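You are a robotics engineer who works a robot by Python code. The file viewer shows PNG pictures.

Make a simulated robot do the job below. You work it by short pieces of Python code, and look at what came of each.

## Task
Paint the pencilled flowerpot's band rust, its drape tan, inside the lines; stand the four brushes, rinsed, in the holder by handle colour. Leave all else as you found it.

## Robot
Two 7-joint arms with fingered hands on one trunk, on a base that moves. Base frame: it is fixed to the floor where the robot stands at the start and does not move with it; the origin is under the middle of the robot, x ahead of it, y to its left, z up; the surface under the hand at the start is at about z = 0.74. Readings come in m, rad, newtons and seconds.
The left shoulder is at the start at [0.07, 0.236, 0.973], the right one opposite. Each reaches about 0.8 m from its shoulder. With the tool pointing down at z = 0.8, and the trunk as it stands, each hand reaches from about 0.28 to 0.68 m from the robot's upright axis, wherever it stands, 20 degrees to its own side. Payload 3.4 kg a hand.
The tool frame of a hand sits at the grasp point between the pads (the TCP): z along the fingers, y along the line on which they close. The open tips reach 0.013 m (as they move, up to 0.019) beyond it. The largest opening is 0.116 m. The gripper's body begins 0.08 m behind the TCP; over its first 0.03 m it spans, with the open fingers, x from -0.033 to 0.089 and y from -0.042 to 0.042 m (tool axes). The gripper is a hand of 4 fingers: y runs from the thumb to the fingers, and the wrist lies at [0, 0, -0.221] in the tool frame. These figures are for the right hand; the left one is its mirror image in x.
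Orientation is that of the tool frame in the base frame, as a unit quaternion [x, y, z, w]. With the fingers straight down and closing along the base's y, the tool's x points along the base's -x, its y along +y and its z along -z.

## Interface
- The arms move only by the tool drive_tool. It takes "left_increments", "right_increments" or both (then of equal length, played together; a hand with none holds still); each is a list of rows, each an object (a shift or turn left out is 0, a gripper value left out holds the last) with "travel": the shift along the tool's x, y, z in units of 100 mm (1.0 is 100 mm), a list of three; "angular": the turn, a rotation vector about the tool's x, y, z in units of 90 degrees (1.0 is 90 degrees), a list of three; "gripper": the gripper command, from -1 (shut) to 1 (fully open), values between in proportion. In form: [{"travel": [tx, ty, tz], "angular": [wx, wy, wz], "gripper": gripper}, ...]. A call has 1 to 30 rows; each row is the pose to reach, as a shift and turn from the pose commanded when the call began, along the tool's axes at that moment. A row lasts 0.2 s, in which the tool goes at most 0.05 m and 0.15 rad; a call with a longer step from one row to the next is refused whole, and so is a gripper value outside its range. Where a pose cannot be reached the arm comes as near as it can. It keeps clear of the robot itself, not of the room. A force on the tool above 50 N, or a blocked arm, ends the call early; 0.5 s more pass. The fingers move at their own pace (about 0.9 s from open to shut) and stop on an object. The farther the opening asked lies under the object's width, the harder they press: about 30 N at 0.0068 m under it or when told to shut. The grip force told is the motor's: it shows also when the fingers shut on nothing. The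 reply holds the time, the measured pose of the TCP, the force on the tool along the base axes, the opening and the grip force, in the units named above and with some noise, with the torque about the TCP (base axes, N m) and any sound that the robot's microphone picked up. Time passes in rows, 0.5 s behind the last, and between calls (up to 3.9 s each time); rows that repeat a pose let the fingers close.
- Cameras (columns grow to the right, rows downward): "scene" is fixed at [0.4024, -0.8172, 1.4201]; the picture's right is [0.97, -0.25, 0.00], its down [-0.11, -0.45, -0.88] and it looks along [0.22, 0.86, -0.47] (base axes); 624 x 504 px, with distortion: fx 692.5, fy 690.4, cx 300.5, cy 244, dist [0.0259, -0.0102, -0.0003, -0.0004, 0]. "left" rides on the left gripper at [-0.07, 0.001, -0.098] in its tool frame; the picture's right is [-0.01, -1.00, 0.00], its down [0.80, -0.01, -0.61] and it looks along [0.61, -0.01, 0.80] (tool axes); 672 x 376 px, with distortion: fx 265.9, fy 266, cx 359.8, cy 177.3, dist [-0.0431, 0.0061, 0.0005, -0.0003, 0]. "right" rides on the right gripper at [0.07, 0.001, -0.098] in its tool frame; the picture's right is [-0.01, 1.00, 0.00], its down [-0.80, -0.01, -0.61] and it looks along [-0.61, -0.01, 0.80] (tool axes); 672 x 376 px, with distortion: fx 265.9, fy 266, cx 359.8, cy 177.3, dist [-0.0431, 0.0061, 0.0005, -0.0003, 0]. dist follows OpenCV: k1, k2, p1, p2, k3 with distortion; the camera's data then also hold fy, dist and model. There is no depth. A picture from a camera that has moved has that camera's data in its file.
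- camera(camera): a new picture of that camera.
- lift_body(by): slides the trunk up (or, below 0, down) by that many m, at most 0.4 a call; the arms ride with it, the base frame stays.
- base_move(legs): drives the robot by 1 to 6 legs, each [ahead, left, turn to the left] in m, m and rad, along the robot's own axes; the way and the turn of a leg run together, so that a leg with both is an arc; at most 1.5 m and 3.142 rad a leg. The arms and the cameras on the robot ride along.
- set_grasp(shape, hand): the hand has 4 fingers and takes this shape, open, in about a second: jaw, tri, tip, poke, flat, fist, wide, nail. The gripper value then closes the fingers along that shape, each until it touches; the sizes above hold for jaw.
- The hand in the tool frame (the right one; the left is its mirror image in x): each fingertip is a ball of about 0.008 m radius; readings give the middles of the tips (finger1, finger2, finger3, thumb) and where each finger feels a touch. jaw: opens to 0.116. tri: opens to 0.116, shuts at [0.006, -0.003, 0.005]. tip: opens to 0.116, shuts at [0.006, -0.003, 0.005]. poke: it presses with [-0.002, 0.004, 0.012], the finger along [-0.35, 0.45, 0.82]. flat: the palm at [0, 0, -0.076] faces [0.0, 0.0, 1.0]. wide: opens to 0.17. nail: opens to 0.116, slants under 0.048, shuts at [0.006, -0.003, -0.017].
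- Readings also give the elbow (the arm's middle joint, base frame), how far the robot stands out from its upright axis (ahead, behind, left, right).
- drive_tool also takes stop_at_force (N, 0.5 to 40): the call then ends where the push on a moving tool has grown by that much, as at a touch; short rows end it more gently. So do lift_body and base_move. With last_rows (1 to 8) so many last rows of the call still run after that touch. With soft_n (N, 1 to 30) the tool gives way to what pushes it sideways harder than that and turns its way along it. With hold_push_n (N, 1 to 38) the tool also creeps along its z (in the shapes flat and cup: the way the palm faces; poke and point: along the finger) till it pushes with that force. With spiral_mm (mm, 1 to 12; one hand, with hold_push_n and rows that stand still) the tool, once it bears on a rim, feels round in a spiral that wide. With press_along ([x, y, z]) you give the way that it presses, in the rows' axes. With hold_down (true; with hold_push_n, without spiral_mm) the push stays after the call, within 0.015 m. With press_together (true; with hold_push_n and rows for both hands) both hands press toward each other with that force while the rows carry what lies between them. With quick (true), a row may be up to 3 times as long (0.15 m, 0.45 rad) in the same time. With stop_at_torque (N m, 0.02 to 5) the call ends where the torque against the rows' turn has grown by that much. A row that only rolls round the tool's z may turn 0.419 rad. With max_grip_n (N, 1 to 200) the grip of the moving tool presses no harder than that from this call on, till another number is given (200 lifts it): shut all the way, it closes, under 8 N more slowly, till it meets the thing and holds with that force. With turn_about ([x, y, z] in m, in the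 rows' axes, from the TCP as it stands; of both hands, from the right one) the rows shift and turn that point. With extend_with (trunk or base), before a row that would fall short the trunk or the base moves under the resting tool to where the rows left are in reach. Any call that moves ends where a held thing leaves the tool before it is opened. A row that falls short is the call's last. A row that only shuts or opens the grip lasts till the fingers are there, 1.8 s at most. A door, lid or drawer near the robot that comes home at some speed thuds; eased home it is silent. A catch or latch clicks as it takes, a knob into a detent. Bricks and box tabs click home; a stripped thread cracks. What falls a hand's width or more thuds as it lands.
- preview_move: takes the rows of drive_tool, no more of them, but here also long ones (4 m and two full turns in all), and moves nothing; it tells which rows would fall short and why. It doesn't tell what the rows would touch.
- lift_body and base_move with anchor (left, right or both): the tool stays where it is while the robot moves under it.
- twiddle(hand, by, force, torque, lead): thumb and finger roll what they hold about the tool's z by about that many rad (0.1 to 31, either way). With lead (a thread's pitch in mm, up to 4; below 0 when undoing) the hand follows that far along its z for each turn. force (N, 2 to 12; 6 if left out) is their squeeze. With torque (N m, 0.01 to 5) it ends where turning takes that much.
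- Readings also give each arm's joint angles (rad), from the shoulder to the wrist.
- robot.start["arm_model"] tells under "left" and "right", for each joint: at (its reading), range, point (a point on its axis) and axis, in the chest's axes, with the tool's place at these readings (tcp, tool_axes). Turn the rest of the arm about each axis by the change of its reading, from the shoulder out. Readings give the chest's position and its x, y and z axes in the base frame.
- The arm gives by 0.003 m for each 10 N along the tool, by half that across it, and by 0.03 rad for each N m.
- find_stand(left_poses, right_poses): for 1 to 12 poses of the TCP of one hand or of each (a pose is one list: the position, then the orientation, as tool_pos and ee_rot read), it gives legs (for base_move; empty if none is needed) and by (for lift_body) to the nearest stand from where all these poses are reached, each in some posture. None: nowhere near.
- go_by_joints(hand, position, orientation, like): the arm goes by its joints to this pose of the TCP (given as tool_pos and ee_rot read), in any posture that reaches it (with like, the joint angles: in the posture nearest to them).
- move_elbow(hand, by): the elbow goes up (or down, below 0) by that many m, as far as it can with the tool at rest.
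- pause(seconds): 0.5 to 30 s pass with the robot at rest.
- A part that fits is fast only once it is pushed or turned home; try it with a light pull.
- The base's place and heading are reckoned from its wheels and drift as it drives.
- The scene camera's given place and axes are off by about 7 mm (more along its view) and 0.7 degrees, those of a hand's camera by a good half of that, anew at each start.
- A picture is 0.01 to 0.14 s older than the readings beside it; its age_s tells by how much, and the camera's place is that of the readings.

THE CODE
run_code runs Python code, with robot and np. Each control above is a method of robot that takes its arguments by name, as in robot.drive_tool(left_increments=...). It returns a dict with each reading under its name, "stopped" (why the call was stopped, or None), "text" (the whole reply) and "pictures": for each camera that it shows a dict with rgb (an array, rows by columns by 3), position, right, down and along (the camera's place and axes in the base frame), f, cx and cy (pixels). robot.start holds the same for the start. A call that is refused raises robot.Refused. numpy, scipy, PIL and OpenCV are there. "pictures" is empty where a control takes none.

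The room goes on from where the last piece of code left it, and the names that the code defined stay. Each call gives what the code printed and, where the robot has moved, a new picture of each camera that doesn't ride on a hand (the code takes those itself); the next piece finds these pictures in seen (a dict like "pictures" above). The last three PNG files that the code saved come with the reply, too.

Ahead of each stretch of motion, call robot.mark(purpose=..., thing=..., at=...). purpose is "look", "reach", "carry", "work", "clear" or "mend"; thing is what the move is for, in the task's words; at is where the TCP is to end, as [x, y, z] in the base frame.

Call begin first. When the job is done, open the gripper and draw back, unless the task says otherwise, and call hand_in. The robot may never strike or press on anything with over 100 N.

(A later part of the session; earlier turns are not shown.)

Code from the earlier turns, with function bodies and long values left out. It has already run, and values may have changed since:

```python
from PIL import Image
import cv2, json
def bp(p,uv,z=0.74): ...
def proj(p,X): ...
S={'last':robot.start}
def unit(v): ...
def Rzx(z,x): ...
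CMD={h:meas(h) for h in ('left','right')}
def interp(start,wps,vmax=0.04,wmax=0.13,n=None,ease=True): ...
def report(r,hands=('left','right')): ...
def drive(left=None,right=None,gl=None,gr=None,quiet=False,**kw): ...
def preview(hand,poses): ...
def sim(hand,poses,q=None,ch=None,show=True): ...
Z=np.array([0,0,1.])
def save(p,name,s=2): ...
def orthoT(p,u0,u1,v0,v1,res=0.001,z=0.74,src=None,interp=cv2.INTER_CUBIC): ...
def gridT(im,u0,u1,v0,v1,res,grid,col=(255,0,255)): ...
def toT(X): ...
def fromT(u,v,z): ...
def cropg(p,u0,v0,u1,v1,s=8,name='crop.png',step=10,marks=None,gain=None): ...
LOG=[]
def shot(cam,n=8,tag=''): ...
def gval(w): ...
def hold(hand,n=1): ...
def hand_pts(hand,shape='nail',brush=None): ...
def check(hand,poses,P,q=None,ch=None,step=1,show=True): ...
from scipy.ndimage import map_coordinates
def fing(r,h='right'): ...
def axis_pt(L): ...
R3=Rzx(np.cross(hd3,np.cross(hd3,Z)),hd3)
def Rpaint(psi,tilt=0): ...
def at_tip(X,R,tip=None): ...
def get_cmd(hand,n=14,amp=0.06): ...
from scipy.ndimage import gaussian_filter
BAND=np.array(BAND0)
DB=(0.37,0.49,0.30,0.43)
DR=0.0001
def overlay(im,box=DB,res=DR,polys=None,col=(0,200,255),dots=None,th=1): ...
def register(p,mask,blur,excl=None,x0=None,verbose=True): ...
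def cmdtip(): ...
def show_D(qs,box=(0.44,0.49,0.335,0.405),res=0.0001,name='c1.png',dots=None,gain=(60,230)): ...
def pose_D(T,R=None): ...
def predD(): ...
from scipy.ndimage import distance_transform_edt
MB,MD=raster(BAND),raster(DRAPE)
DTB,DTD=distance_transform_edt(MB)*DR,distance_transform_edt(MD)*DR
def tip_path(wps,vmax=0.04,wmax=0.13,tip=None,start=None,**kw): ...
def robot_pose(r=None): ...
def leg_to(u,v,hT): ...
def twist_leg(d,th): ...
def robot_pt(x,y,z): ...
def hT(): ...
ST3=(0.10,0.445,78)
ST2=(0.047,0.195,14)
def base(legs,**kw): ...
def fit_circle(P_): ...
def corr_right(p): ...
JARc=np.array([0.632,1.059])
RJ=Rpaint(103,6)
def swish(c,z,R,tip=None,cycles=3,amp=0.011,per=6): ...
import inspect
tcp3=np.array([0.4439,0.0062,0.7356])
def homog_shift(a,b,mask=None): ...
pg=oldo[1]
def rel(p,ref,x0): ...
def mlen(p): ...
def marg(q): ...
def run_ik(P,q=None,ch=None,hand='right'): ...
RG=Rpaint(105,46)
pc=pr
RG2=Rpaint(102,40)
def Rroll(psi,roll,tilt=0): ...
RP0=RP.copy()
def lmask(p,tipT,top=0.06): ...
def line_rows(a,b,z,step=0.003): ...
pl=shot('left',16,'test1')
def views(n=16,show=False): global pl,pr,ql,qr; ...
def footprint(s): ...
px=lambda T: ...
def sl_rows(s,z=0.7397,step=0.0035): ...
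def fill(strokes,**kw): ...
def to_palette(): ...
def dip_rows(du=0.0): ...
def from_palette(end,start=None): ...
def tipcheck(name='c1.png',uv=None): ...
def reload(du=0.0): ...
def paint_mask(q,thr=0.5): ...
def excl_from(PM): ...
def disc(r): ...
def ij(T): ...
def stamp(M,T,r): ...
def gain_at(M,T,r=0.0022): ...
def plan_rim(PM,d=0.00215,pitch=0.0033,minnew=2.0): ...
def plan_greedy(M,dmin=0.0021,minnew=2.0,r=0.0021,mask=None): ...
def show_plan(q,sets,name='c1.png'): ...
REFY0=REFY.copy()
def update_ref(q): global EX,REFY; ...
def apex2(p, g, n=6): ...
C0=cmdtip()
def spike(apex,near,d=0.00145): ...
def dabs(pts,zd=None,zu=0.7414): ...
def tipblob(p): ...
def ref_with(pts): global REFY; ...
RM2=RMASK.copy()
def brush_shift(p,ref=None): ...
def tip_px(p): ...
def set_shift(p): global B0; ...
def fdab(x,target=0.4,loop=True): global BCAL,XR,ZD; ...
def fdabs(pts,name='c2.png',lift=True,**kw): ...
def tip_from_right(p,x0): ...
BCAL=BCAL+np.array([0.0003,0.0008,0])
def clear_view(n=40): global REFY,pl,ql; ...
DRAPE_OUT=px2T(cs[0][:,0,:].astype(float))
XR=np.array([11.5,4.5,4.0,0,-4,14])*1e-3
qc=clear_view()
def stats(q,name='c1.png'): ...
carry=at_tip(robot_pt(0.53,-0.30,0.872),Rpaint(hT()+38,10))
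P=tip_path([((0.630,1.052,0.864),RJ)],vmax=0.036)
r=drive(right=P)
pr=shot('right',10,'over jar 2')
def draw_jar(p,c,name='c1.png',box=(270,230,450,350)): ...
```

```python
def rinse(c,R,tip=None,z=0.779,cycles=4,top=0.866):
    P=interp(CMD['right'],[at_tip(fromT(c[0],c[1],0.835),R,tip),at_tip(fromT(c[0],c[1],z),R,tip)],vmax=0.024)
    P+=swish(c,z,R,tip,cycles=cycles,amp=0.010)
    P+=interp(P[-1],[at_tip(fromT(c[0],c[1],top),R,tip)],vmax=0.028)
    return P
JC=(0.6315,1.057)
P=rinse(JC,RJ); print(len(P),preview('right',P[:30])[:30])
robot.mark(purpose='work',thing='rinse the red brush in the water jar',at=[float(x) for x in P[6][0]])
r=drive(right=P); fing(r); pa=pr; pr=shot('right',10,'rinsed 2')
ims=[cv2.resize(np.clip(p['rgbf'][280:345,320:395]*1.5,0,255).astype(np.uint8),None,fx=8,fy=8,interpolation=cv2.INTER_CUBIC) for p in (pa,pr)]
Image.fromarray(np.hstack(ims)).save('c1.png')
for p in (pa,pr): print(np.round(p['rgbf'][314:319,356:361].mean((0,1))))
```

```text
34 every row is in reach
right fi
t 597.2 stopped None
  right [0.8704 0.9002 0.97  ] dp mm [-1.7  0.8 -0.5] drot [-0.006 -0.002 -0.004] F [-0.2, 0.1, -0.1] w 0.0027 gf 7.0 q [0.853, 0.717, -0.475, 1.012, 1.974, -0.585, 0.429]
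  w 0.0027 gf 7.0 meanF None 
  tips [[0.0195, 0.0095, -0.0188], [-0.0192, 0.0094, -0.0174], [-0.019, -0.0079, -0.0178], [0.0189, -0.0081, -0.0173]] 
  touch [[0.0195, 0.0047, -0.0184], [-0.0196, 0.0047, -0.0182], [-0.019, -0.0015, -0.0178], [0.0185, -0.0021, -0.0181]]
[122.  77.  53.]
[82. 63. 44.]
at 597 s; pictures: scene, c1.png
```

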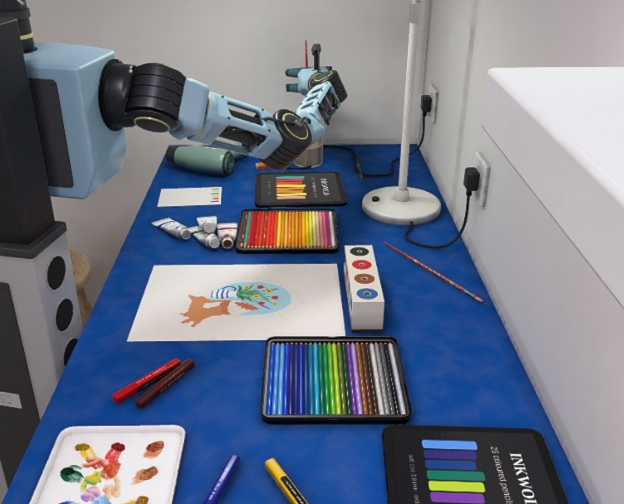

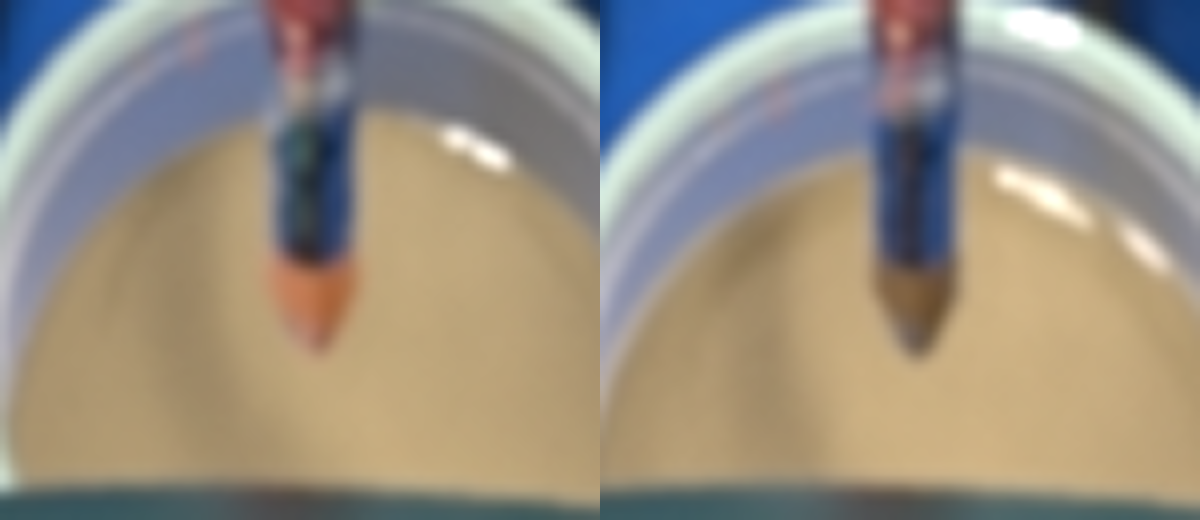

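```python
carry=at_tip(robot_pt(0.53,-0.32,0.872),Rpaint(hT()+40,12))
P=interp(CMD['right'],[carry],vmax=0.038)
robot.mark(purpose='carry',thing='rinsed red brush to the rag',at=[float(x) for x in at_tip(fromT(0.41,-0.232,0.755),RG)[0]])
r=drive(right=P,quiet=True); assert not r['stopped']
r=base([twist_leg(*leg_to(*ST2))]); fing(r)
CMD['right']=get_cmd('right')[:2]
pl_prev=pl; pl=shot('left',16,'ST2 again'); M3=homog_shift(pl_prev,pl)
for n,x in dict(tan=(0.3965,-0.031),band=(0.46,0.37)).items(): print(n,np.round((M3@np.r_[x,1]-x)*1000,1))
P=tip_path([((0.45,-0.19,0.80),Rpaint(95,40)),((0.41,-0.245,0.754),RG)],vmax=0.038); print(len(P),preview('right',P)[:30]); q=check('right',P,hand_pts('right',brush=(-0.107,0.092,-0.018)),step=3)
```

```text
t 602.5 stopped None
  left [0.4094 0.4177 0.8247] dp mm [-3.3  6.2  0.2] drot [-0.001  0.001  0.006] F [-0.2, 0.5, -0.7] w 0.1157 gf 0.1 q [-0.997, 0.651, 0.503, 2.197, 2.248, -0.958, -0.117]
  right [ 0.6604 -0.1077  0.9723] dp mm [-2.9  4.6 -0.5] drot [ 0.003  0.002 -0.   ] F [-0.1, -0.4, -0.3] w 0.003 gf 7.2 q [-0.079, 1.326, 0.01, 1.899, 2.351, -0.44, 0.503]
robot T [0.0534 0.1958 0.    ] heading 14.71566201561774 [0.0997, 0.1809, 1.0911]
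  w 0.003 gf 7.2 meanF None 
  tips [[0.0186, 0.0083, -0.0193], [-0.0186, 0.0092, -0.0192], [-0.0186, -0.0084, -0.0188], [0.0189, -0.0081, -0.0173]] 
  touch [[0.0188, 0.0052, -0.0194], [-0.0184, 0.0045, -0.0185], [-0.0191, -0.0024, -0.0188], [0.0187, -0.0022, -0.0187]]
inliers 225 545 scale 0.9910473301483103 rot -0.5308994424507948
tan [-7.9 -3.1]
band [-4.8 -7.3]
12 every row is in reach
right fi
0 [0.652 0.046 0.967] [-0.2   1.3   0.15  1.89  2.34 -0.53  0.48] 0.0 0.0 elb [ 0.26 -0.26  1.02] {}
3 [ 0.572 -0.012  0.93 ] [-0.55  1.11  0.62  1.89  2.21 -1.07  0.38] 0.0 0.0 elb [ 0.21 -0.27  0.99] {}
6 [ 0.492 -0.071  0.893] [-0.72  1.01  0.84  1.86  2.14 -1.48  0.2 ] 0.0 0.0 elb [ 0.17 -0.26  0.98] {}
9 [ 0.418 -0.129  0.846] [-0.87  0.93  0.95  1.84  2.01 -1.74 -0.06] 0.0 0.0 elb [ 0.14 -0.26  0.98] {'table': 0.036}
11 [ 0.387 -0.158  0.815] [-0.93  0.88  0.95  1.81  1.91 -1.8  -0.24] 0.0 0.0 elb [ 0.13 -0.26  0.98] {'table': 0.01}
worst {'table': 0.01, 'cup': 0.167, 'sharp': 0.192, 'holder': 0.281, 'wall': 0.24}
at 602 s; pictures: scene
```

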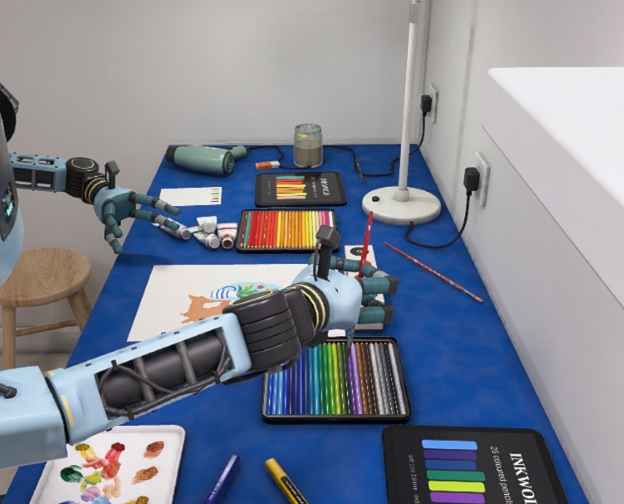

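```python
r0=np.array([0.403,-0.247])
P=tip_path([((0.445,-0.19,0.80),Rpaint(95,40)),((r0[0],r0[1],0.754),RG)],vmax=0.038)
robot.mark(purpose='work',thing='blot the rinsed red brush on the rag',at=[float(x) for x in P[-1][0]])
seq=((0,0.747),(0.002,0.7438),(0.006,0.7422),(0.011,0.742),(0.016,0.742),(0.021,0.742),(0.026,0.742),(0.031,0.742),(0.031,0.742),(0.031,0.742))
r=drive(right=P+[at_tip(fromT(r0[0]-0.27*d,r0[1]+d,z),RG) for d,z in seq]); fing(r)
pa=shot('right',8,'rag2')
ims=[cv2.resize(np.clip((p['rgbf'][280:345,320:395]-50)*1.5,0,255).astype(np.uint8),None,fx=8,fy=8,interpolation=cv2.INTER_CUBIC) for p in (pc,pa)]
Image.fromarray(np.hstack(ims)).save('c1.png'); save(pa,'r.png'); print(np.round(pa['rgbf'][314:319,355:360].mean((0,1))),np.round(pa['rgbf'][330:336,375:380].mean((0,1))))
```

```text
t 607.6 stopped None
  right [ 0.3277 -0.2155  0.8021] dp mm [-0.6  0.9 -0.9] drot [-0.001 -0.002  0.002] F [0.2, 0.0, -0.1] w 0.003 gf 6.7 q [-0.984, 0.822, 0.93, 1.941, 1.892, -1.728, -0.202]
  w 0.003 gf 6.7 meanF [-0.19, -0.04, -0.18] 
  tips [[0.0186, 0.0083, -0.0193], [-0.0186, 0.0092, -0.0192], [-0.0186, -0.0084, -0.0188], [0.0194, -0.0077, -0.0192]] 
  touch [[0.0188, 0.0048, -0.019], [-0.0194, 0.0047, -0.0194], [-0.0191, -0.0014, -0.018], [0.0192, -0.0023, -0.0191]]
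[128. 105.  85.] [184. 172. 165.]
at 608 s; pictures: scene, c1.png, r.png
```

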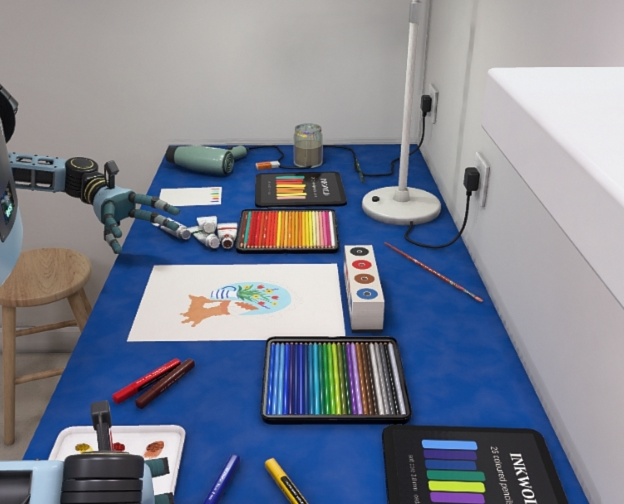

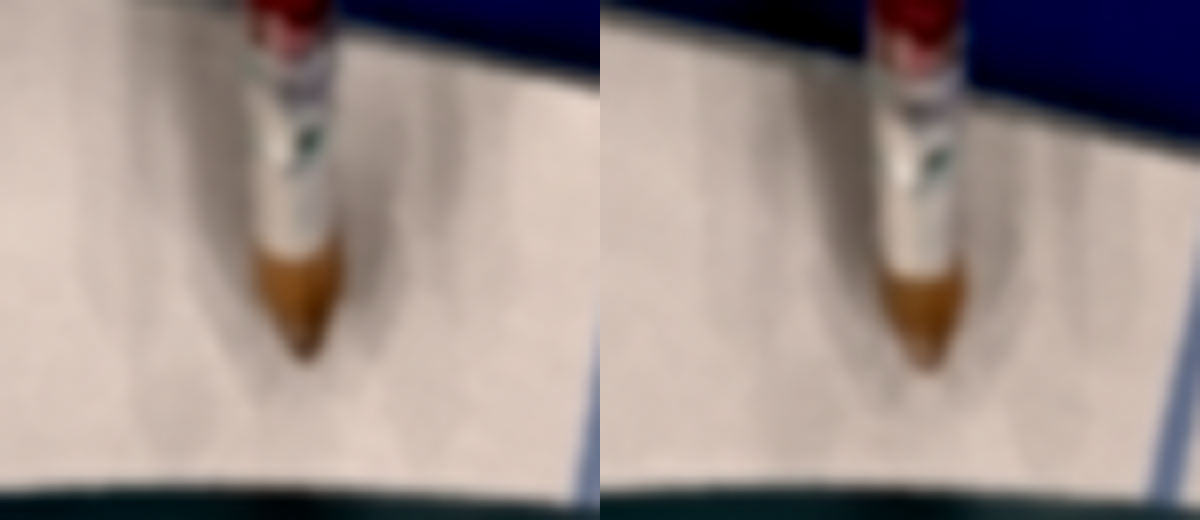

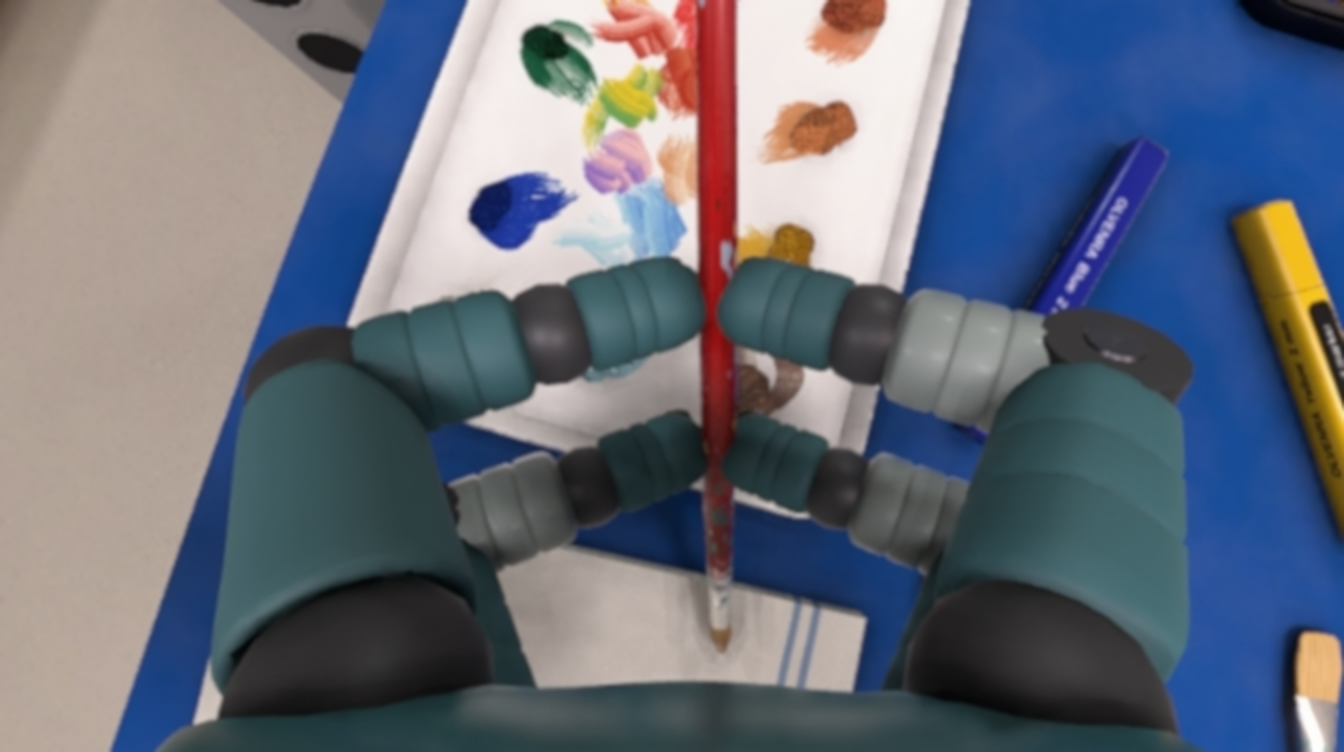

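```python
seq=((0.031,0.746),(0.016,0.750),(0.0,0.748),(-0.002,0.744),(0.003,0.742),(0.009,0.7415),(0.015,0.7415),(0.021,0.7415),(0.027,0.7415),(0.032,0.742),(0.036,0.748))
PW=[at_tip(fromT(r0[0]-0.27*d,r0[1]+d,z),RG) for d,z in seq]
sh=fromT(-0.0055,-0.002,0)
def lay_pose(ang,yaw=0.0,dz=0.001,L=0.088):
    d=unit(np.array([np.cos(np.radians(ang)),np.tan(np.radians(yaw)),np.sin(np.radians(ang))]))
    Rb=Rzx(np.array([0,0,1.])-d*d[2],d); R=R3@Rb.T; far=np.array([-0.019,0.001,-0.0188])
    return axis_pt(L)+sh+Z*dz-R@far,R
LP=lay_pose(2.5,-0.5)
PL=interp(PW[-1],[at_tip(fromT(0.41,-0.17,0.785),Rpaint(110,55)),(LP[0]+Z*0.04+fromT(0,-0.02,0),LP[1])],vmax=0.038,wmax=0.14)+[(LP[0]+Z*0.022,LP[1])]
print(len(PW+PL),preview('right',PW+PL)[:200]); q=check('right',PL,hand_pts('right',brush=(-0.107,0.092,-0.018)),step=2)
```

```text
21 every row is in reach
right fingertips at the last pose, as now bent (base frame): [[0.431, 0.021, 0.78], [0.458, -0.005, 0.774], [0.446, -0.017, 0.774], [0.42, 0.01, 0.78]]
0 [ 0.372 -0.109  0.816] [-0.99  0.83  0.95  2.05  1.87 -1.71 -0.11] 0.0 0.0 elb [ 0.11 -0.26  0.98] {'table': 0.016}
2 [ 0.383 -0.052  0.823] [-0.96  1.    0.87  2.26  1.76 -1.6   0.05] 0.0 0.0 elb [ 0.15 -0.27  1.  ] {'table': 0.039}
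4 [ 0.398 -0.     0.806] [-0.92  1.33  0.68  2.32  1.68 -1.39  0.13] 0.0 0.0 elb [ 0.22 -0.28  1.04] {'table': 0.037}
6 [0.412 0.052 0.789] [-1.04  1.82  0.68  2.31  1.67 -1.11  0.24] 0.0 0.0 elb [ 0.33 -0.24  1.11] {'table': 0.035}
8 [0.423 0.091 0.776] [-1.13  2.14  0.75  2.25  1.64 -1.03  0.33] 0.0 0.0 elb [ 0.39 -0.19  1.14] {'table': 0.034}
9 [0.423 0.111 0.758] [-1.13  2.3   0.68  2.2   1.66 -0.9   0.38] 0.0 0.0 elb [ 0.41 -0.15  1.15] {'table': 0.016}
worst {'table': 0.016, 'cup': 0.205, 'sharp': 0.284, 'holder': 0.237, 'wall': 0.411}
at 608 s; pictures: scene
```

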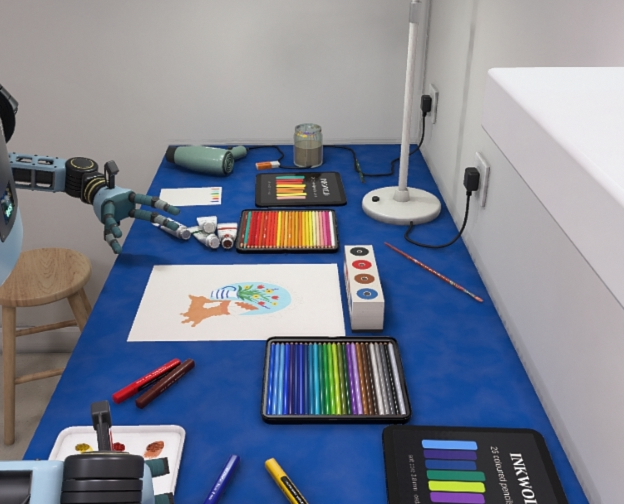

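```python
r=drive(right=PW,quiet=True); assert not r['stopped']
robot.mark(purpose='mend',thing='red brush, re-seated on the marker after it crept in the fingers',at=[float(x) for x in LP[0]])
r=drive(right=PL); fing(r)
pr=shot('right',10,'lay3'); save(pr,'r.png'); print(np.round(pr['rgbf'][316:321,357:362].mean((0,1))))
```

```text
t 613.8 stopped None
  right [0.4371 0.0025 0.7575] dp mm [ 0.3 -1.3 -0.6] drot [-0.001  0.    -0.001] F [-0.6, 0.1, 0.0] w 0.0026 gf 6.8 q [-1.044, 2.367, 0.574, 2.208, 1.719, -0.81, 0.368]
  w 0.0026 gf 6.8 meanF None 
  tips [[0.0186, 0.0083, -0.0193], [-0.0186, 0.0092, -0.0192], [-0.0186, -0.0084, -0.0188], [0.0187, -0.008, -0.0172]] 
  touch [[0.0196, 0.0049, -0.0185], [-0.0195, 0.0051, -0.019], [-0.0184, -0.0018, -0.0195], [0.0189, -0.0014, -0.0183]]
[182. 141.  94.]
at 614 s; pictures: scene, r.png
```

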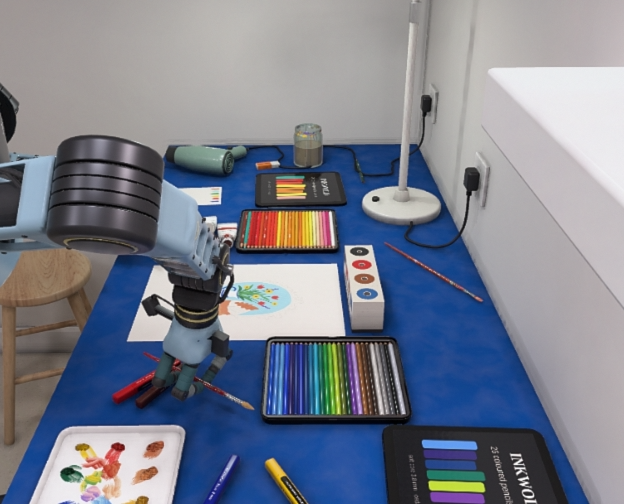

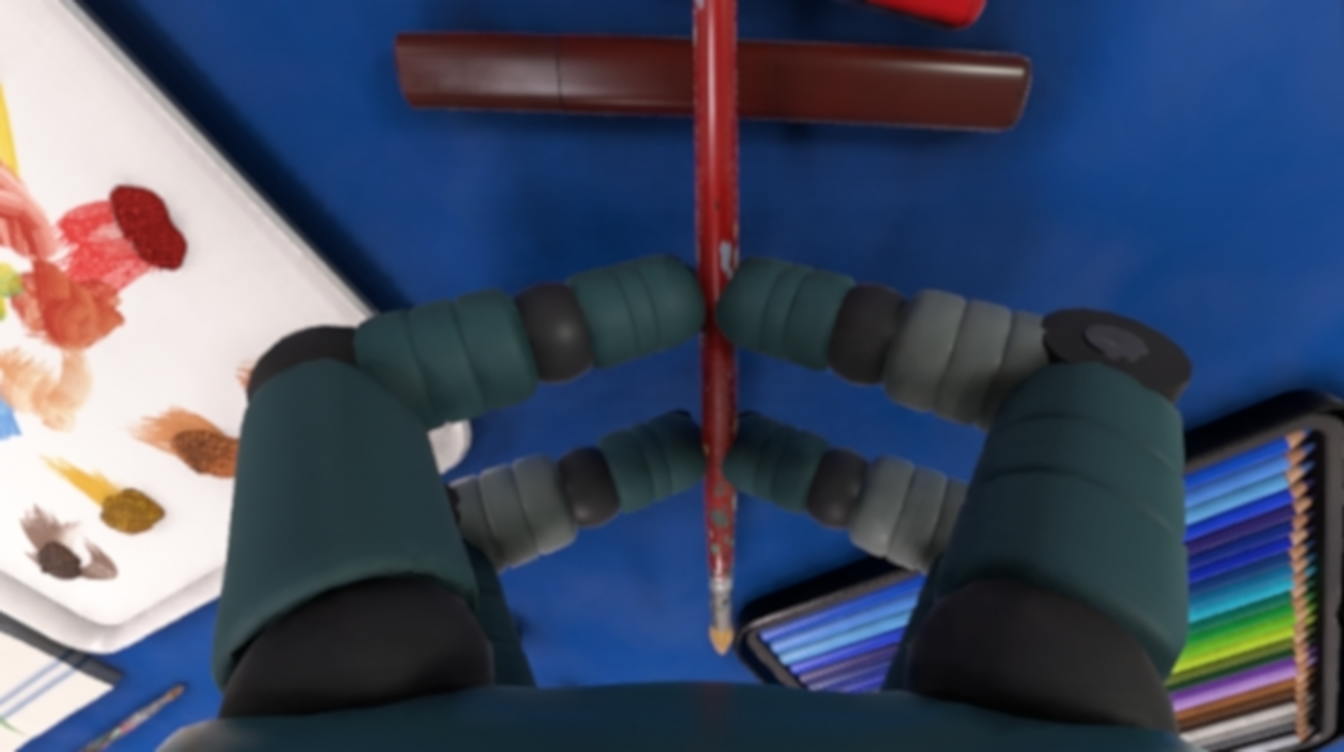

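```python
r=robot.move_elbow(hand='right',by=-0.19); S['last']=r; report(r,['right']); print(r['right_elbow'])
CMD['right']=get_cmd('right')[:2]; print(toT(CMD['right'][0]),toT(LP[0]))
P=interp(CMD['right'],[(LP[0]+Z*0.004,LP[1])],vmax=0.012,ease=False)+[LP,LP]
r=drive(right=P); fing(r)
G=(axis_pt(0.107)+sh-R3@np.array([0,0.0005,-0.018])+Z*0.0008,R3); print(toT(G[0]),toT(tcp3+sh))
pr=shot('right',10,'lay3 down'); print(mlen(pr)[:6]); save(pr,'r.png')
```

```text
t 614.7 stopped None
  right [0.4371 0.0027 0.7574] dp mm [ 0.3 -1.1 -0.7] drot [-0.001  0.    -0.001] F [-1.2, -0.1, -0.5] w 0.0026 gf 7.0 q [-1.166, 2.269, 0.712, 2.203, 1.63, -0.923, 0.389]
[0.3555, -0.2502, 1.148]
[0.4226 0.1113 0.758 ] [0.4225 0.1109 0.7361]
t 616.0 stopped None
  right [0.4367 0.003  0.7356] dp mm [-0.1 -0.8 -0.5] drot [-0.001  0.    -0.001] F [-0.6, 0.3, -0.5] w 0.0026 gf 7.1 q [-1.18, 2.33, 0.642, 2.169, 1.611, -0.831, 0.4]
  w 0.0026 gf 7.1 meanF None 
  tips [[0.0186, 0.0083, -0.0193], [-0.0186, 0.0092, -0.0192], [-0.0186, -0.0084, -0.0188], [0.0187, -0.008, -0.0172]] 
  touch [[0.0194, 0.004, -0.019], [-0.0187, 0.0052, -0.0191], [-0.0184, -0.0023, -0.0182], [0.0197, -0.0026, -0.0175]]
[0.4234 0.1108 0.7358] [0.4233 0.1129 0.7356]
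[[ -8.   10.7 129.2 118.5]
 [ -7.   10.6 124.  113.4]
 [ -6.   10.7 115.6 104.9]]
at 616 s; pictures: scene, r.png
```

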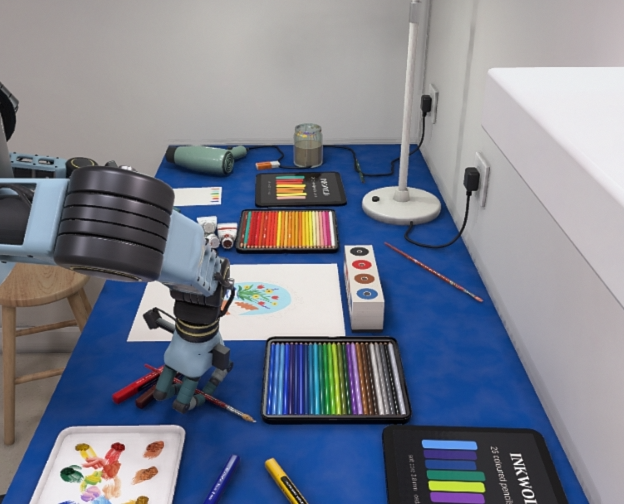

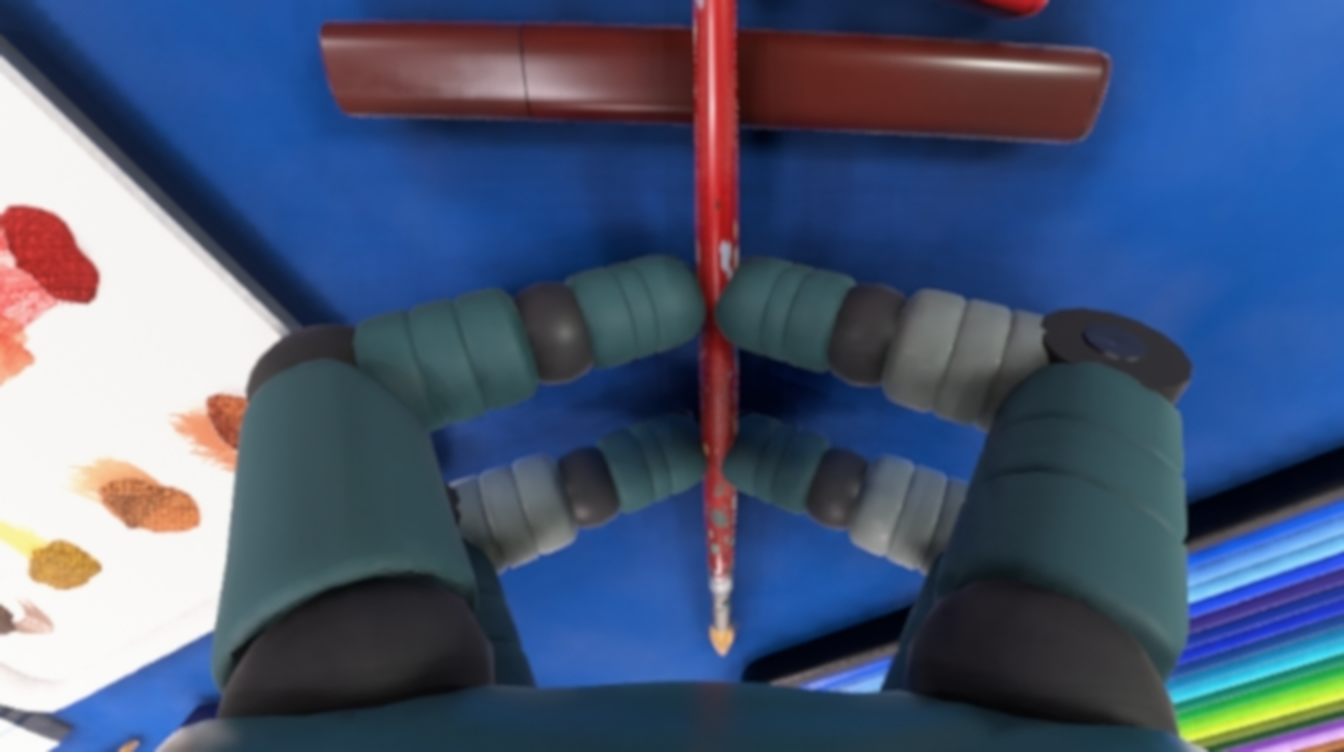

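```python
G=(axis_pt(0.107)+sh-R3@np.array([0,-0.0005,-0.018])+Z*0.0007,R3)
r=drive(right=hold('right',1)+[G,G],gr=gval(0.016)); fing(r)
pr=shot('right',12,'lay3 open')
def mlen(p,offs=np.arange(-0.018,0.0081,0.001)):
    a0=np.array([0.421,0.193]); a1=np.array([0.362,0.090]); d=unit(a1-a0); n=np.array([-d[1],d[0]])
    s=np.arange(-0.03,0.15,0.0001); out=[]
    for o in offs:
        X=np.array([fromT(*(a0+d*t+n*o),0.752) for t in s]); uv=proj(p,X)
        c=np.stack([map_coordinates(p['rgbf'][...,k],[uv[:,1],uv[:,0]],order=1) for k in range(3)],1); m=(gaussian_filter(c[:,0]-c[:,2],3)>-30)&(uv[:,1]>0)
        k=np.nonzero(m)[0]
        if len(k)>900: out.append((o,s[k[0]],s[k[-1]],s[k[-1]]-s[k[0]]))
    return np.round(np.array(out)*1000,1)
print(mlen(pr)); print(pr['position'],pg['position'])
pg2=[p for p in LOG if p['tag']=='lay2 open'][-1]
ims=[cv2.resize(np.clip(p['rgbf'][0:345,300:410]*1.3,0,255).astype(np.uint8),None,fx=3,fy=3,interpolation=cv2.INTER_CUBIC) for p in (pg2,pr)]
Image.fromarray(np.hstack(ims)).save('c1.png')
```

```text
t 617.5 stopped None
  right [0.439  0.0039 0.7348] dp mm [ 0.7 -0.3 -0.9] drot [ 0.001 -0.    -0.002] F [-0.2, -0.8, 0.3] w 0.0163 gf 0.1 q [-1.157, 2.375, 0.616, 2.187, 1.566, -0.813, 0.466]
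  w 0.0163 gf 0.1 meanF None 
  tips [[0.0189, 0.016, -0.0172], [-0.018, 0.0158, -0.0181], [-0.0188, -0.0164, -0.017], [0.0188, -0.0154, -0.0184]] 
  touch None
[[-14.  -30.  129.7 159.7]
 [-13.  -30.  129.7 159.7]
 [-12.  -30.  129.8 159.8]
 [-11.  -30.  129.8 159.8]
 [-10.  -30.  129.8 159.8]
 [ -9.  -30.  129.7 159.7]
 [ -8.  -30.  129.4 159.4]
 [ -7.  -30.  128.2 158.2]
 [ -6.  -30.  119.4 149.4]
 [ -5.  -30.  109.  139. ]]
[0.3976 0.0447 0.8386] [0.4032 0.0481 0.8398]
at 618 s; pictures: scene, c1.png
```

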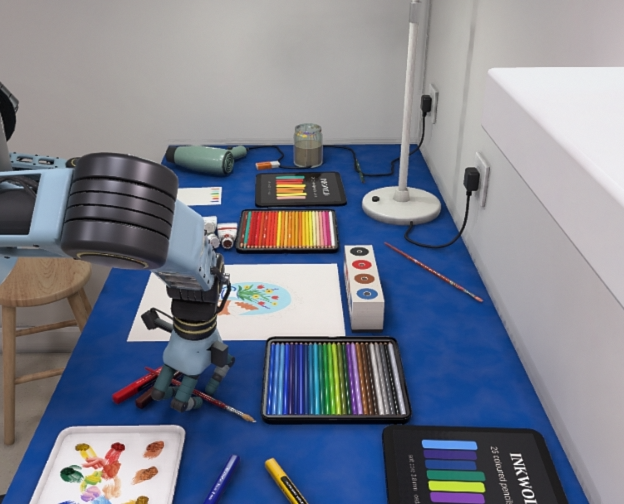

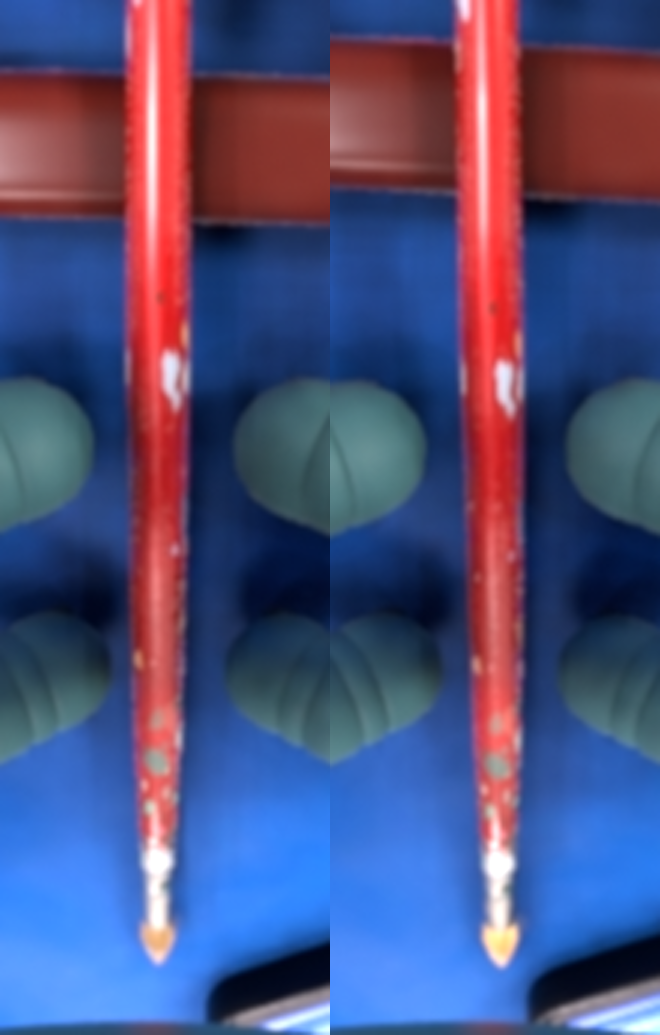

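```python
r=drive(right=hold('right',1),gr=-1,max_grip_n=7); fing(r)
pr=shot('right',12,'regrip3 shut'); print(brush_shift(pr))
TIP=np.array([-0.1075,0,-0.0185])
RUST=np.array([0.3966,0.0095])+np.array([-0.006,-0.007])
pa_=[p for p in LOG if p['tag']=='rag2'][-1]; print(toT(bp(corr_right(pa_),(426,6),0.745)),toT(bp(corr_right(pa_),(411,64),0.745)))
up=(CMD['right'][0]+Z*0.008,CMD['right'][1])
P=[up]+interp(up,[(up[0]+Z*0.035,up[1]),at_tip(fromT(RUST[0]+0.01,RUST[1],0.78),RG2),at_tip(fromT(RUST[0],RUST[1]-0.002,0.755),RG2)],vmax=0.036,wmax=0.13)
P2=from_palette(at_tip(fromT(0.45,0.36,0.747),RP0),start=P[-1])
print(len(P),len(P2),preview('right',P+P2)[:300]); q=sim('right',(P+P2)[::2])
```

```text
t 618.7 stopped None
  right [0.439  0.0038 0.7346] dp mm [ 0.7 -0.4 -1.1] drot [ 0.001 -0.    -0.002] F [0.0, -0.1, 0.0] w 0.0042 gf 6.5 q [-1.157, 2.377, 0.616, 2.187, 1.564, -0.813, 0.466]
  w 0.0042 gf 6.5 meanF [-0.03, -0.26, 0.19] 
  tips [[0.019, 0.009, -0.0181], [-0.0184, 0.0101, -0.0174], [-0.0193, -0.0087, -0.0179], [0.0182, -0.0087, -0.0184]] 
  touch [[0.018, 0.0032, -0.0185], [-0.0192, 0.0043, -0.0182], [-0.0194, -0.0032, -0.0178], [0.0194, -0.0032, -0.0183]]
(array([2.7908, 7.975 ]), 1.0235503911972046)
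[0.3884 0.0033 0.745 ] [ 0.3882 -0.0435  0.745 ]
13 11 every row is in reach
right fingertips at the last pose, as now bent (base frame): [[0.533, 0.236, 0.873], [0.534, 0.235, 0.835], [0.516, 0.242, 0.835], [0.516, 0.242, 0.873]]
[0.438 0.004 0.744] [-1.13  2.38  0.62  2.19  1.59 -0.83  0.45] 0.0 0.0 elb [ 0.37 -0.23  1.16] wr [ 0.46 -0.01  0.96]
[0.436 0.003 0.782] [-1.02  2.28  0.64  2.25  1.7  -0.9   0.4 ] 0.0 0.0 elb [ 0.35 -0.25  1.17] wr [ 0.46 -0.02  1.  ]
[ 0.426 -0.     0.798] [-0.98  2.05  0.62  2.28  1.8  -0.9   0.35] 0.0 0.0 elb [ 0.3  -0.29  1.15] wr [ 0.45 -0.06  1.01]
[ 0.416 -0.004  0.814] [-0.94  1.81  0.59  2.31  1.88 -0.93  0.32] 0.0 0.0 elb [ 0.25 -0.32  1.12] wr [ 0.44 -0.1   1.01]
[ 0.406 -0.008  0.829] [-0.93  1.53  0.61  2.34  1.93 -1.    0.32] 0.0 0.0 elb [ 0.19 -0.33  1.08] wr [ 0.42 -0.14  1.  ]
[ 0.396 -0.011  0.845] [-0.98  1.28  0.67  2.37  1.98 -1.06  0.33] 0.0 0.0 elb [ 0.13 -0.32  1.04] wr [ 0.4  -0.17  1.  ]
[ 0.382 -0.012  0.825] [-1.04  1.18  0.63  2.37  1.95 -1.02  0.28] 0.0 0.0 elb [ 0.11 -0.32  1.03] wr [ 0.38 -0.18  0.97]
[0.413 0.018 0.855] [-0.96  1.34  0.58  2.37  2.08 -0.87  0.4 ] 0.0 0.0 elb [ 0.15 -0.33  1.05] wr [ 0.4  -0.16  0.98]
[0.451 0.07  0.871] [-1.12  1.68  0.65  2.31  2.5  -0.49  0.25] 0.0 0.0 elb [ 0.23 -0.33  1.09] wr [ 0.42 -0.12  0.97]
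[0.486 0.129 0.874] [-1.13  1.94  0.68  2.33  2.84 -0.18  0.2 ] 0.0161 0.127 elb [ 0.29 -0.3   1.12] wr [ 0.43 -0.07  0.98]
[0.51  0.186 0.872] [-1.13  2.55  0.42  2.15  1.62  0.75  1.57] 0.0076 0.029 elb [ 0.39 -0.2   1.17] wr [ 0.45 -0.03  0.92]
[0.527 0.242 0.864] [-1.13  2.55  0.54  2.17  1.76  0.67  1.36] 0.0526 0.179 elb [ 0.39 -0.19  1.17] wr [0.45 0.   0.94]
at 619 s; pictures: scene
```

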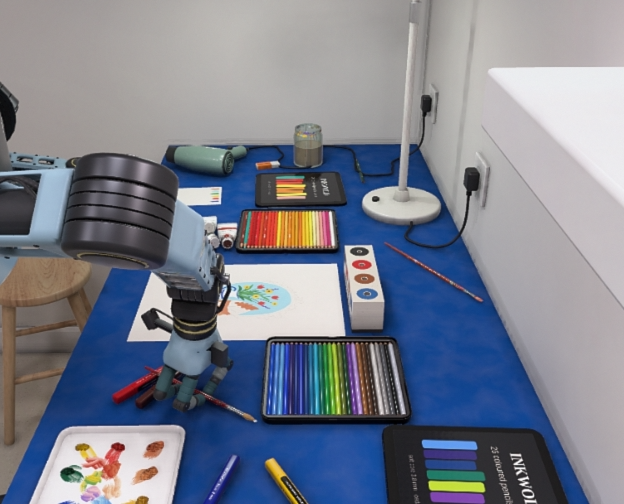

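```python
RUST=np.array([0.3885,0.0025])
P=[up]+interp(up,[(up[0]+Z*0.035,up[1]),at_tip(fromT(RUST[0]+0.01,RUST[1],0.78),RG2),at_tip(fromT(RUST[0],RUST[1]-0.001,0.755),RG2)],vmax=0.036,wmax=0.13)
robot.mark(purpose='work',thing='load the red brush with rust paint',at=[float(x) for x in P[-1][0]])
r=drive(right=P); fing(r); print(r['right_elbow'])
pr=shot('right',10,'over rust 2'); cropg(pr,300,265,410,345,s=8,name='c1.png')
```

```text
t 621.9 stopped None
  right [ 0.3798 -0.0129  0.8257] dp mm [-0.4 -2.3  0.2] drot [ 0.001 -0.002 -0.005] F [0.1, -0.2, -0.3] w 0.0043 gf 7.4 q [-0.841, 1.0, 0.513, 2.386, 1.831, -1.199, 0.34]
  w 0.0043 gf 7.4 meanF None 
  tips [[0.019, 0.009, -0.0181], [-0.0184, 0.0101, -0.0174], [-0.0193, -0.0087, -0.0179], [0.0182, -0.0087, -0.0184]] 
  touch [[0.0182, 0.0025, -0.0179], [-0.0187, 0.0038, -0.0179], [-0.0197, -0.0029, -0.0177], [0.0184, -0.0035, -0.0183]]
[0.0883, -0.2934, 0.9834]
at 622 s; pictures: scene, c1.png
```

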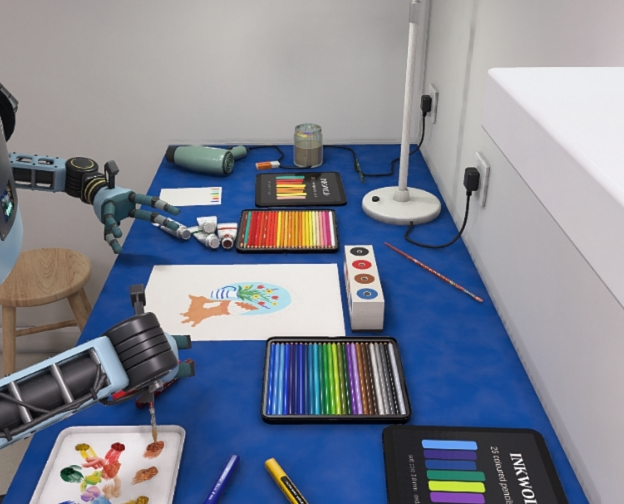

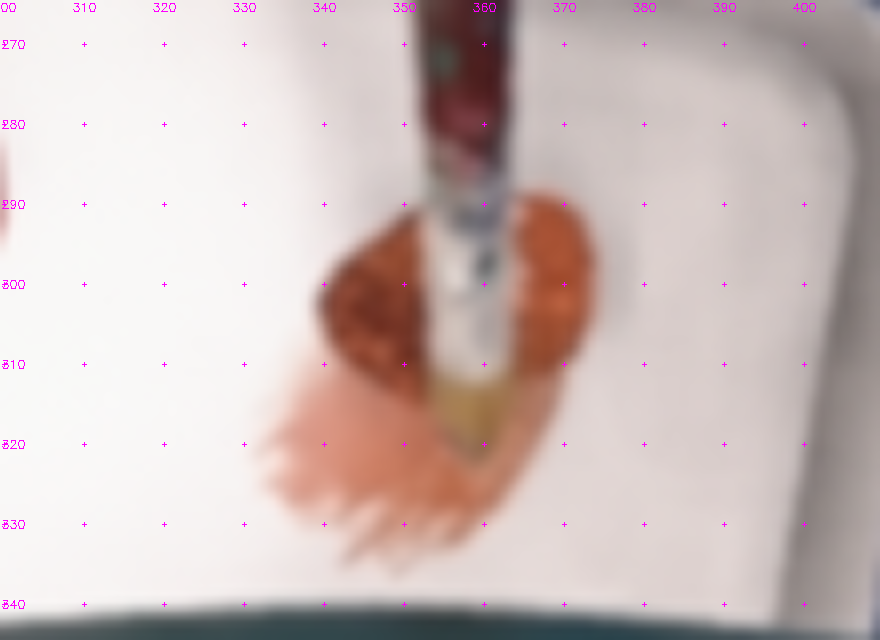

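```python
RUST=np.array([0.3875,0.0085])
seq=((-0.003,0.749),(-0.002,0.7455),(0,0.744),(0.001,0.7438),(0.002,0.7438),(0.003,0.7438),(0.004,0.7438),(0.005,0.7445),(0.006,0.749),(0.008,0.758),(0.011,0.770))
P=[at_tip(fromT(RUST[0],RUST[1]+d,z),RG2) for d,z in seq]
r=drive(right=P); fing(r)
dodo=np.array([-0.0045,-0.006,0])   # odometry shift at the drawing
C0=C0+dodo; B0=BCAL.copy(); RP=RP0
end=pose_D((0.4635,0.3665,0.7475)); t=toT(end[0]+end[1]@TIP)
P=tip_path([((0.41,0.08,0.79),Rpaint(98,34)),((0.43,0.22,0.78),Rpaint(90,16)),((t[0],t[1]-0.02,0.76),RP),(tuple(t),RP)],vmax=0.036)
txt=preview('right',P); print(txt[:200]); q=sim('right',P[1::2]); assert txt.startswith('every row')
robot.mark(purpose='mend',thing='touch up the band with rust where tan overlapped it',at=[float(x) for x in P[-1][0]])
r=drive(right=P+[pose_D((0.4635,0.3665,0.745))]*2); fing(r)
pr=shot('right',16,'over band 2'); pl=shot('left',24,'over band 2'); print(brush_shift(pr))
REFY=REFY0; ql=register(pl,lmask(pl,predD()),0,excl=[BAND,DRAPE_OUT],x0=None); ql=register(pl,lmask(pl,predD()),0,excl=[BAND,DRAPE_OUT],x0=ql['x'])
update_ref(qc); REFB=REFY.copy(); DONE=[]
x0=XR+np.r_[fromT(0.0045,0.006,0),0,0,0.009]; qr=register(pr,RM2,1.1,excl=[],x0=x0); qr=register(pr,RM2,1.1,excl=[],x0=qr['x']); tipcheck()
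show_D([qr,ql],box=(0.44,0.49,0.34,0.40),res=0.00007,gain=(60,245),name='c2.png')
```

```text
t 624.5 stopped None
  right [0.3826 0.0069 0.8411] dp mm [-1.  -0.2  0.6] drot [-0.004 -0.    -0.004] F [0.4, 0.4, -0.2] w 0.0043 gf 6.7 q [-0.787, 1.047, 0.475, 2.436, 1.815, -1.162, 0.44]
  w 0.0043 gf 6.7 meanF None 
  tips [[0.019, 0.009, -0.0181], [-0.0184, 0.0101, -0.0174], [-0.0193, -0.0087, -0.0179], [0.0182, -0.0087, -0.0184]] 
  touch [[0.0183, 0.003, -0.0178], [-0.0191, 0.0043, -0.0177], [-0.0184, -0.0031, -0.0184], [0.0191, -0.0029, -0.0188]]
every row is in reach
right fingertips at the last pose, as now bent (base frame): [[0.53, 0.228, 0.873], [0.531, 0.228, 0.835], [0.513, 0.234, 0.835], [0.513, 0.234, 0.873]]
[0.414 0.04  0.861] [-0.51  1.15  0.22  2.4   1.85 -1.02  0.56] 0.0 0.0 elb [ 0.14 -0.31  0.98] wr [ 0.4  -0.14  0.99]
[0.448 0.093 0.873] [-0.19  0.96 -0.12  2.35  1.7  -0.95  0.67] 0.0 0.0 elb [ 0.17 -0.28  0.93] wr [ 0.42 -0.1   0.97]
[0.48  0.15  0.878] [-0.05  0.73 -0.32  2.26  1.56 -0.84  0.7 ] 0.0 0.0 elb [ 0.19 -0.23  0.88] wr [ 0.43 -0.06  0.94]
[0.511 0.207 0.871] [-0.02  0.47 -0.45  2.07  1.57 -0.71  0.48] 0.0 0.0 elb [ 0.19 -0.17  0.84] wr [ 0.44 -0.    0.89]
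[0.528 0.248 0.854] [ 0.01  0.3  -0.52  1.9   1.61 -0.66  0.3 ] 0.0 0.0 elb [ 0.2  -0.12  0.83] wr [0.45 0.04 0.85]
t 627.2 stopped None
  right [0.5261 0.2484 0.8503] dp mm [-1.5  0.2 -1.4] drot [ 0.003  0.004 -0.004] F [0.0, 0.1, -0.7] w 0.0043 gf 7.6 q [0.059, 0.398, -0.599, 1.902, 1.714, -0.565, 0.265]
  w 0.0043 gf 7.6 meanF None 
  tips [[0.019, 0.009, -0.0181], [-0.0184, 0.0101, -0.0174], [-0.0193, -0.0087, -0.0179], [0.0182, -0.0087, -0.0184]] 
  touch [[0.0184, 0.0029, -0.0175], [-0.0188, 0.0038, -0.0183], [-0.0199, -0.0029, -0.0177], [0.019, -0.0029, -0.0185]]
(array([ 2.0958, -1.8247]), 0.1745171695947647)
reg [   5.42   -6.24   -3.71 -107.9    -0.14 -113.98] ncc 0.171 n 7058
reg [   4.98   -0.28   -1.7  -140.62   10.02 -158.67] ncc 0.24 n 6873
reg [18.15 10.01  2.88 -3.24 -7.2  24.71] ncc 0.963 n 13324
reg [18.17 10.    2.89 -2.83 -6.48 25.03] ncc 0.963 n 13330
pred [0.4635 0.3665 0.745 ] left px [346.9412  79.8435]
left origin [326  54] right px [362.5145 321.9285]
at 627 s; pictures: scene, c1.png, c2.png
```

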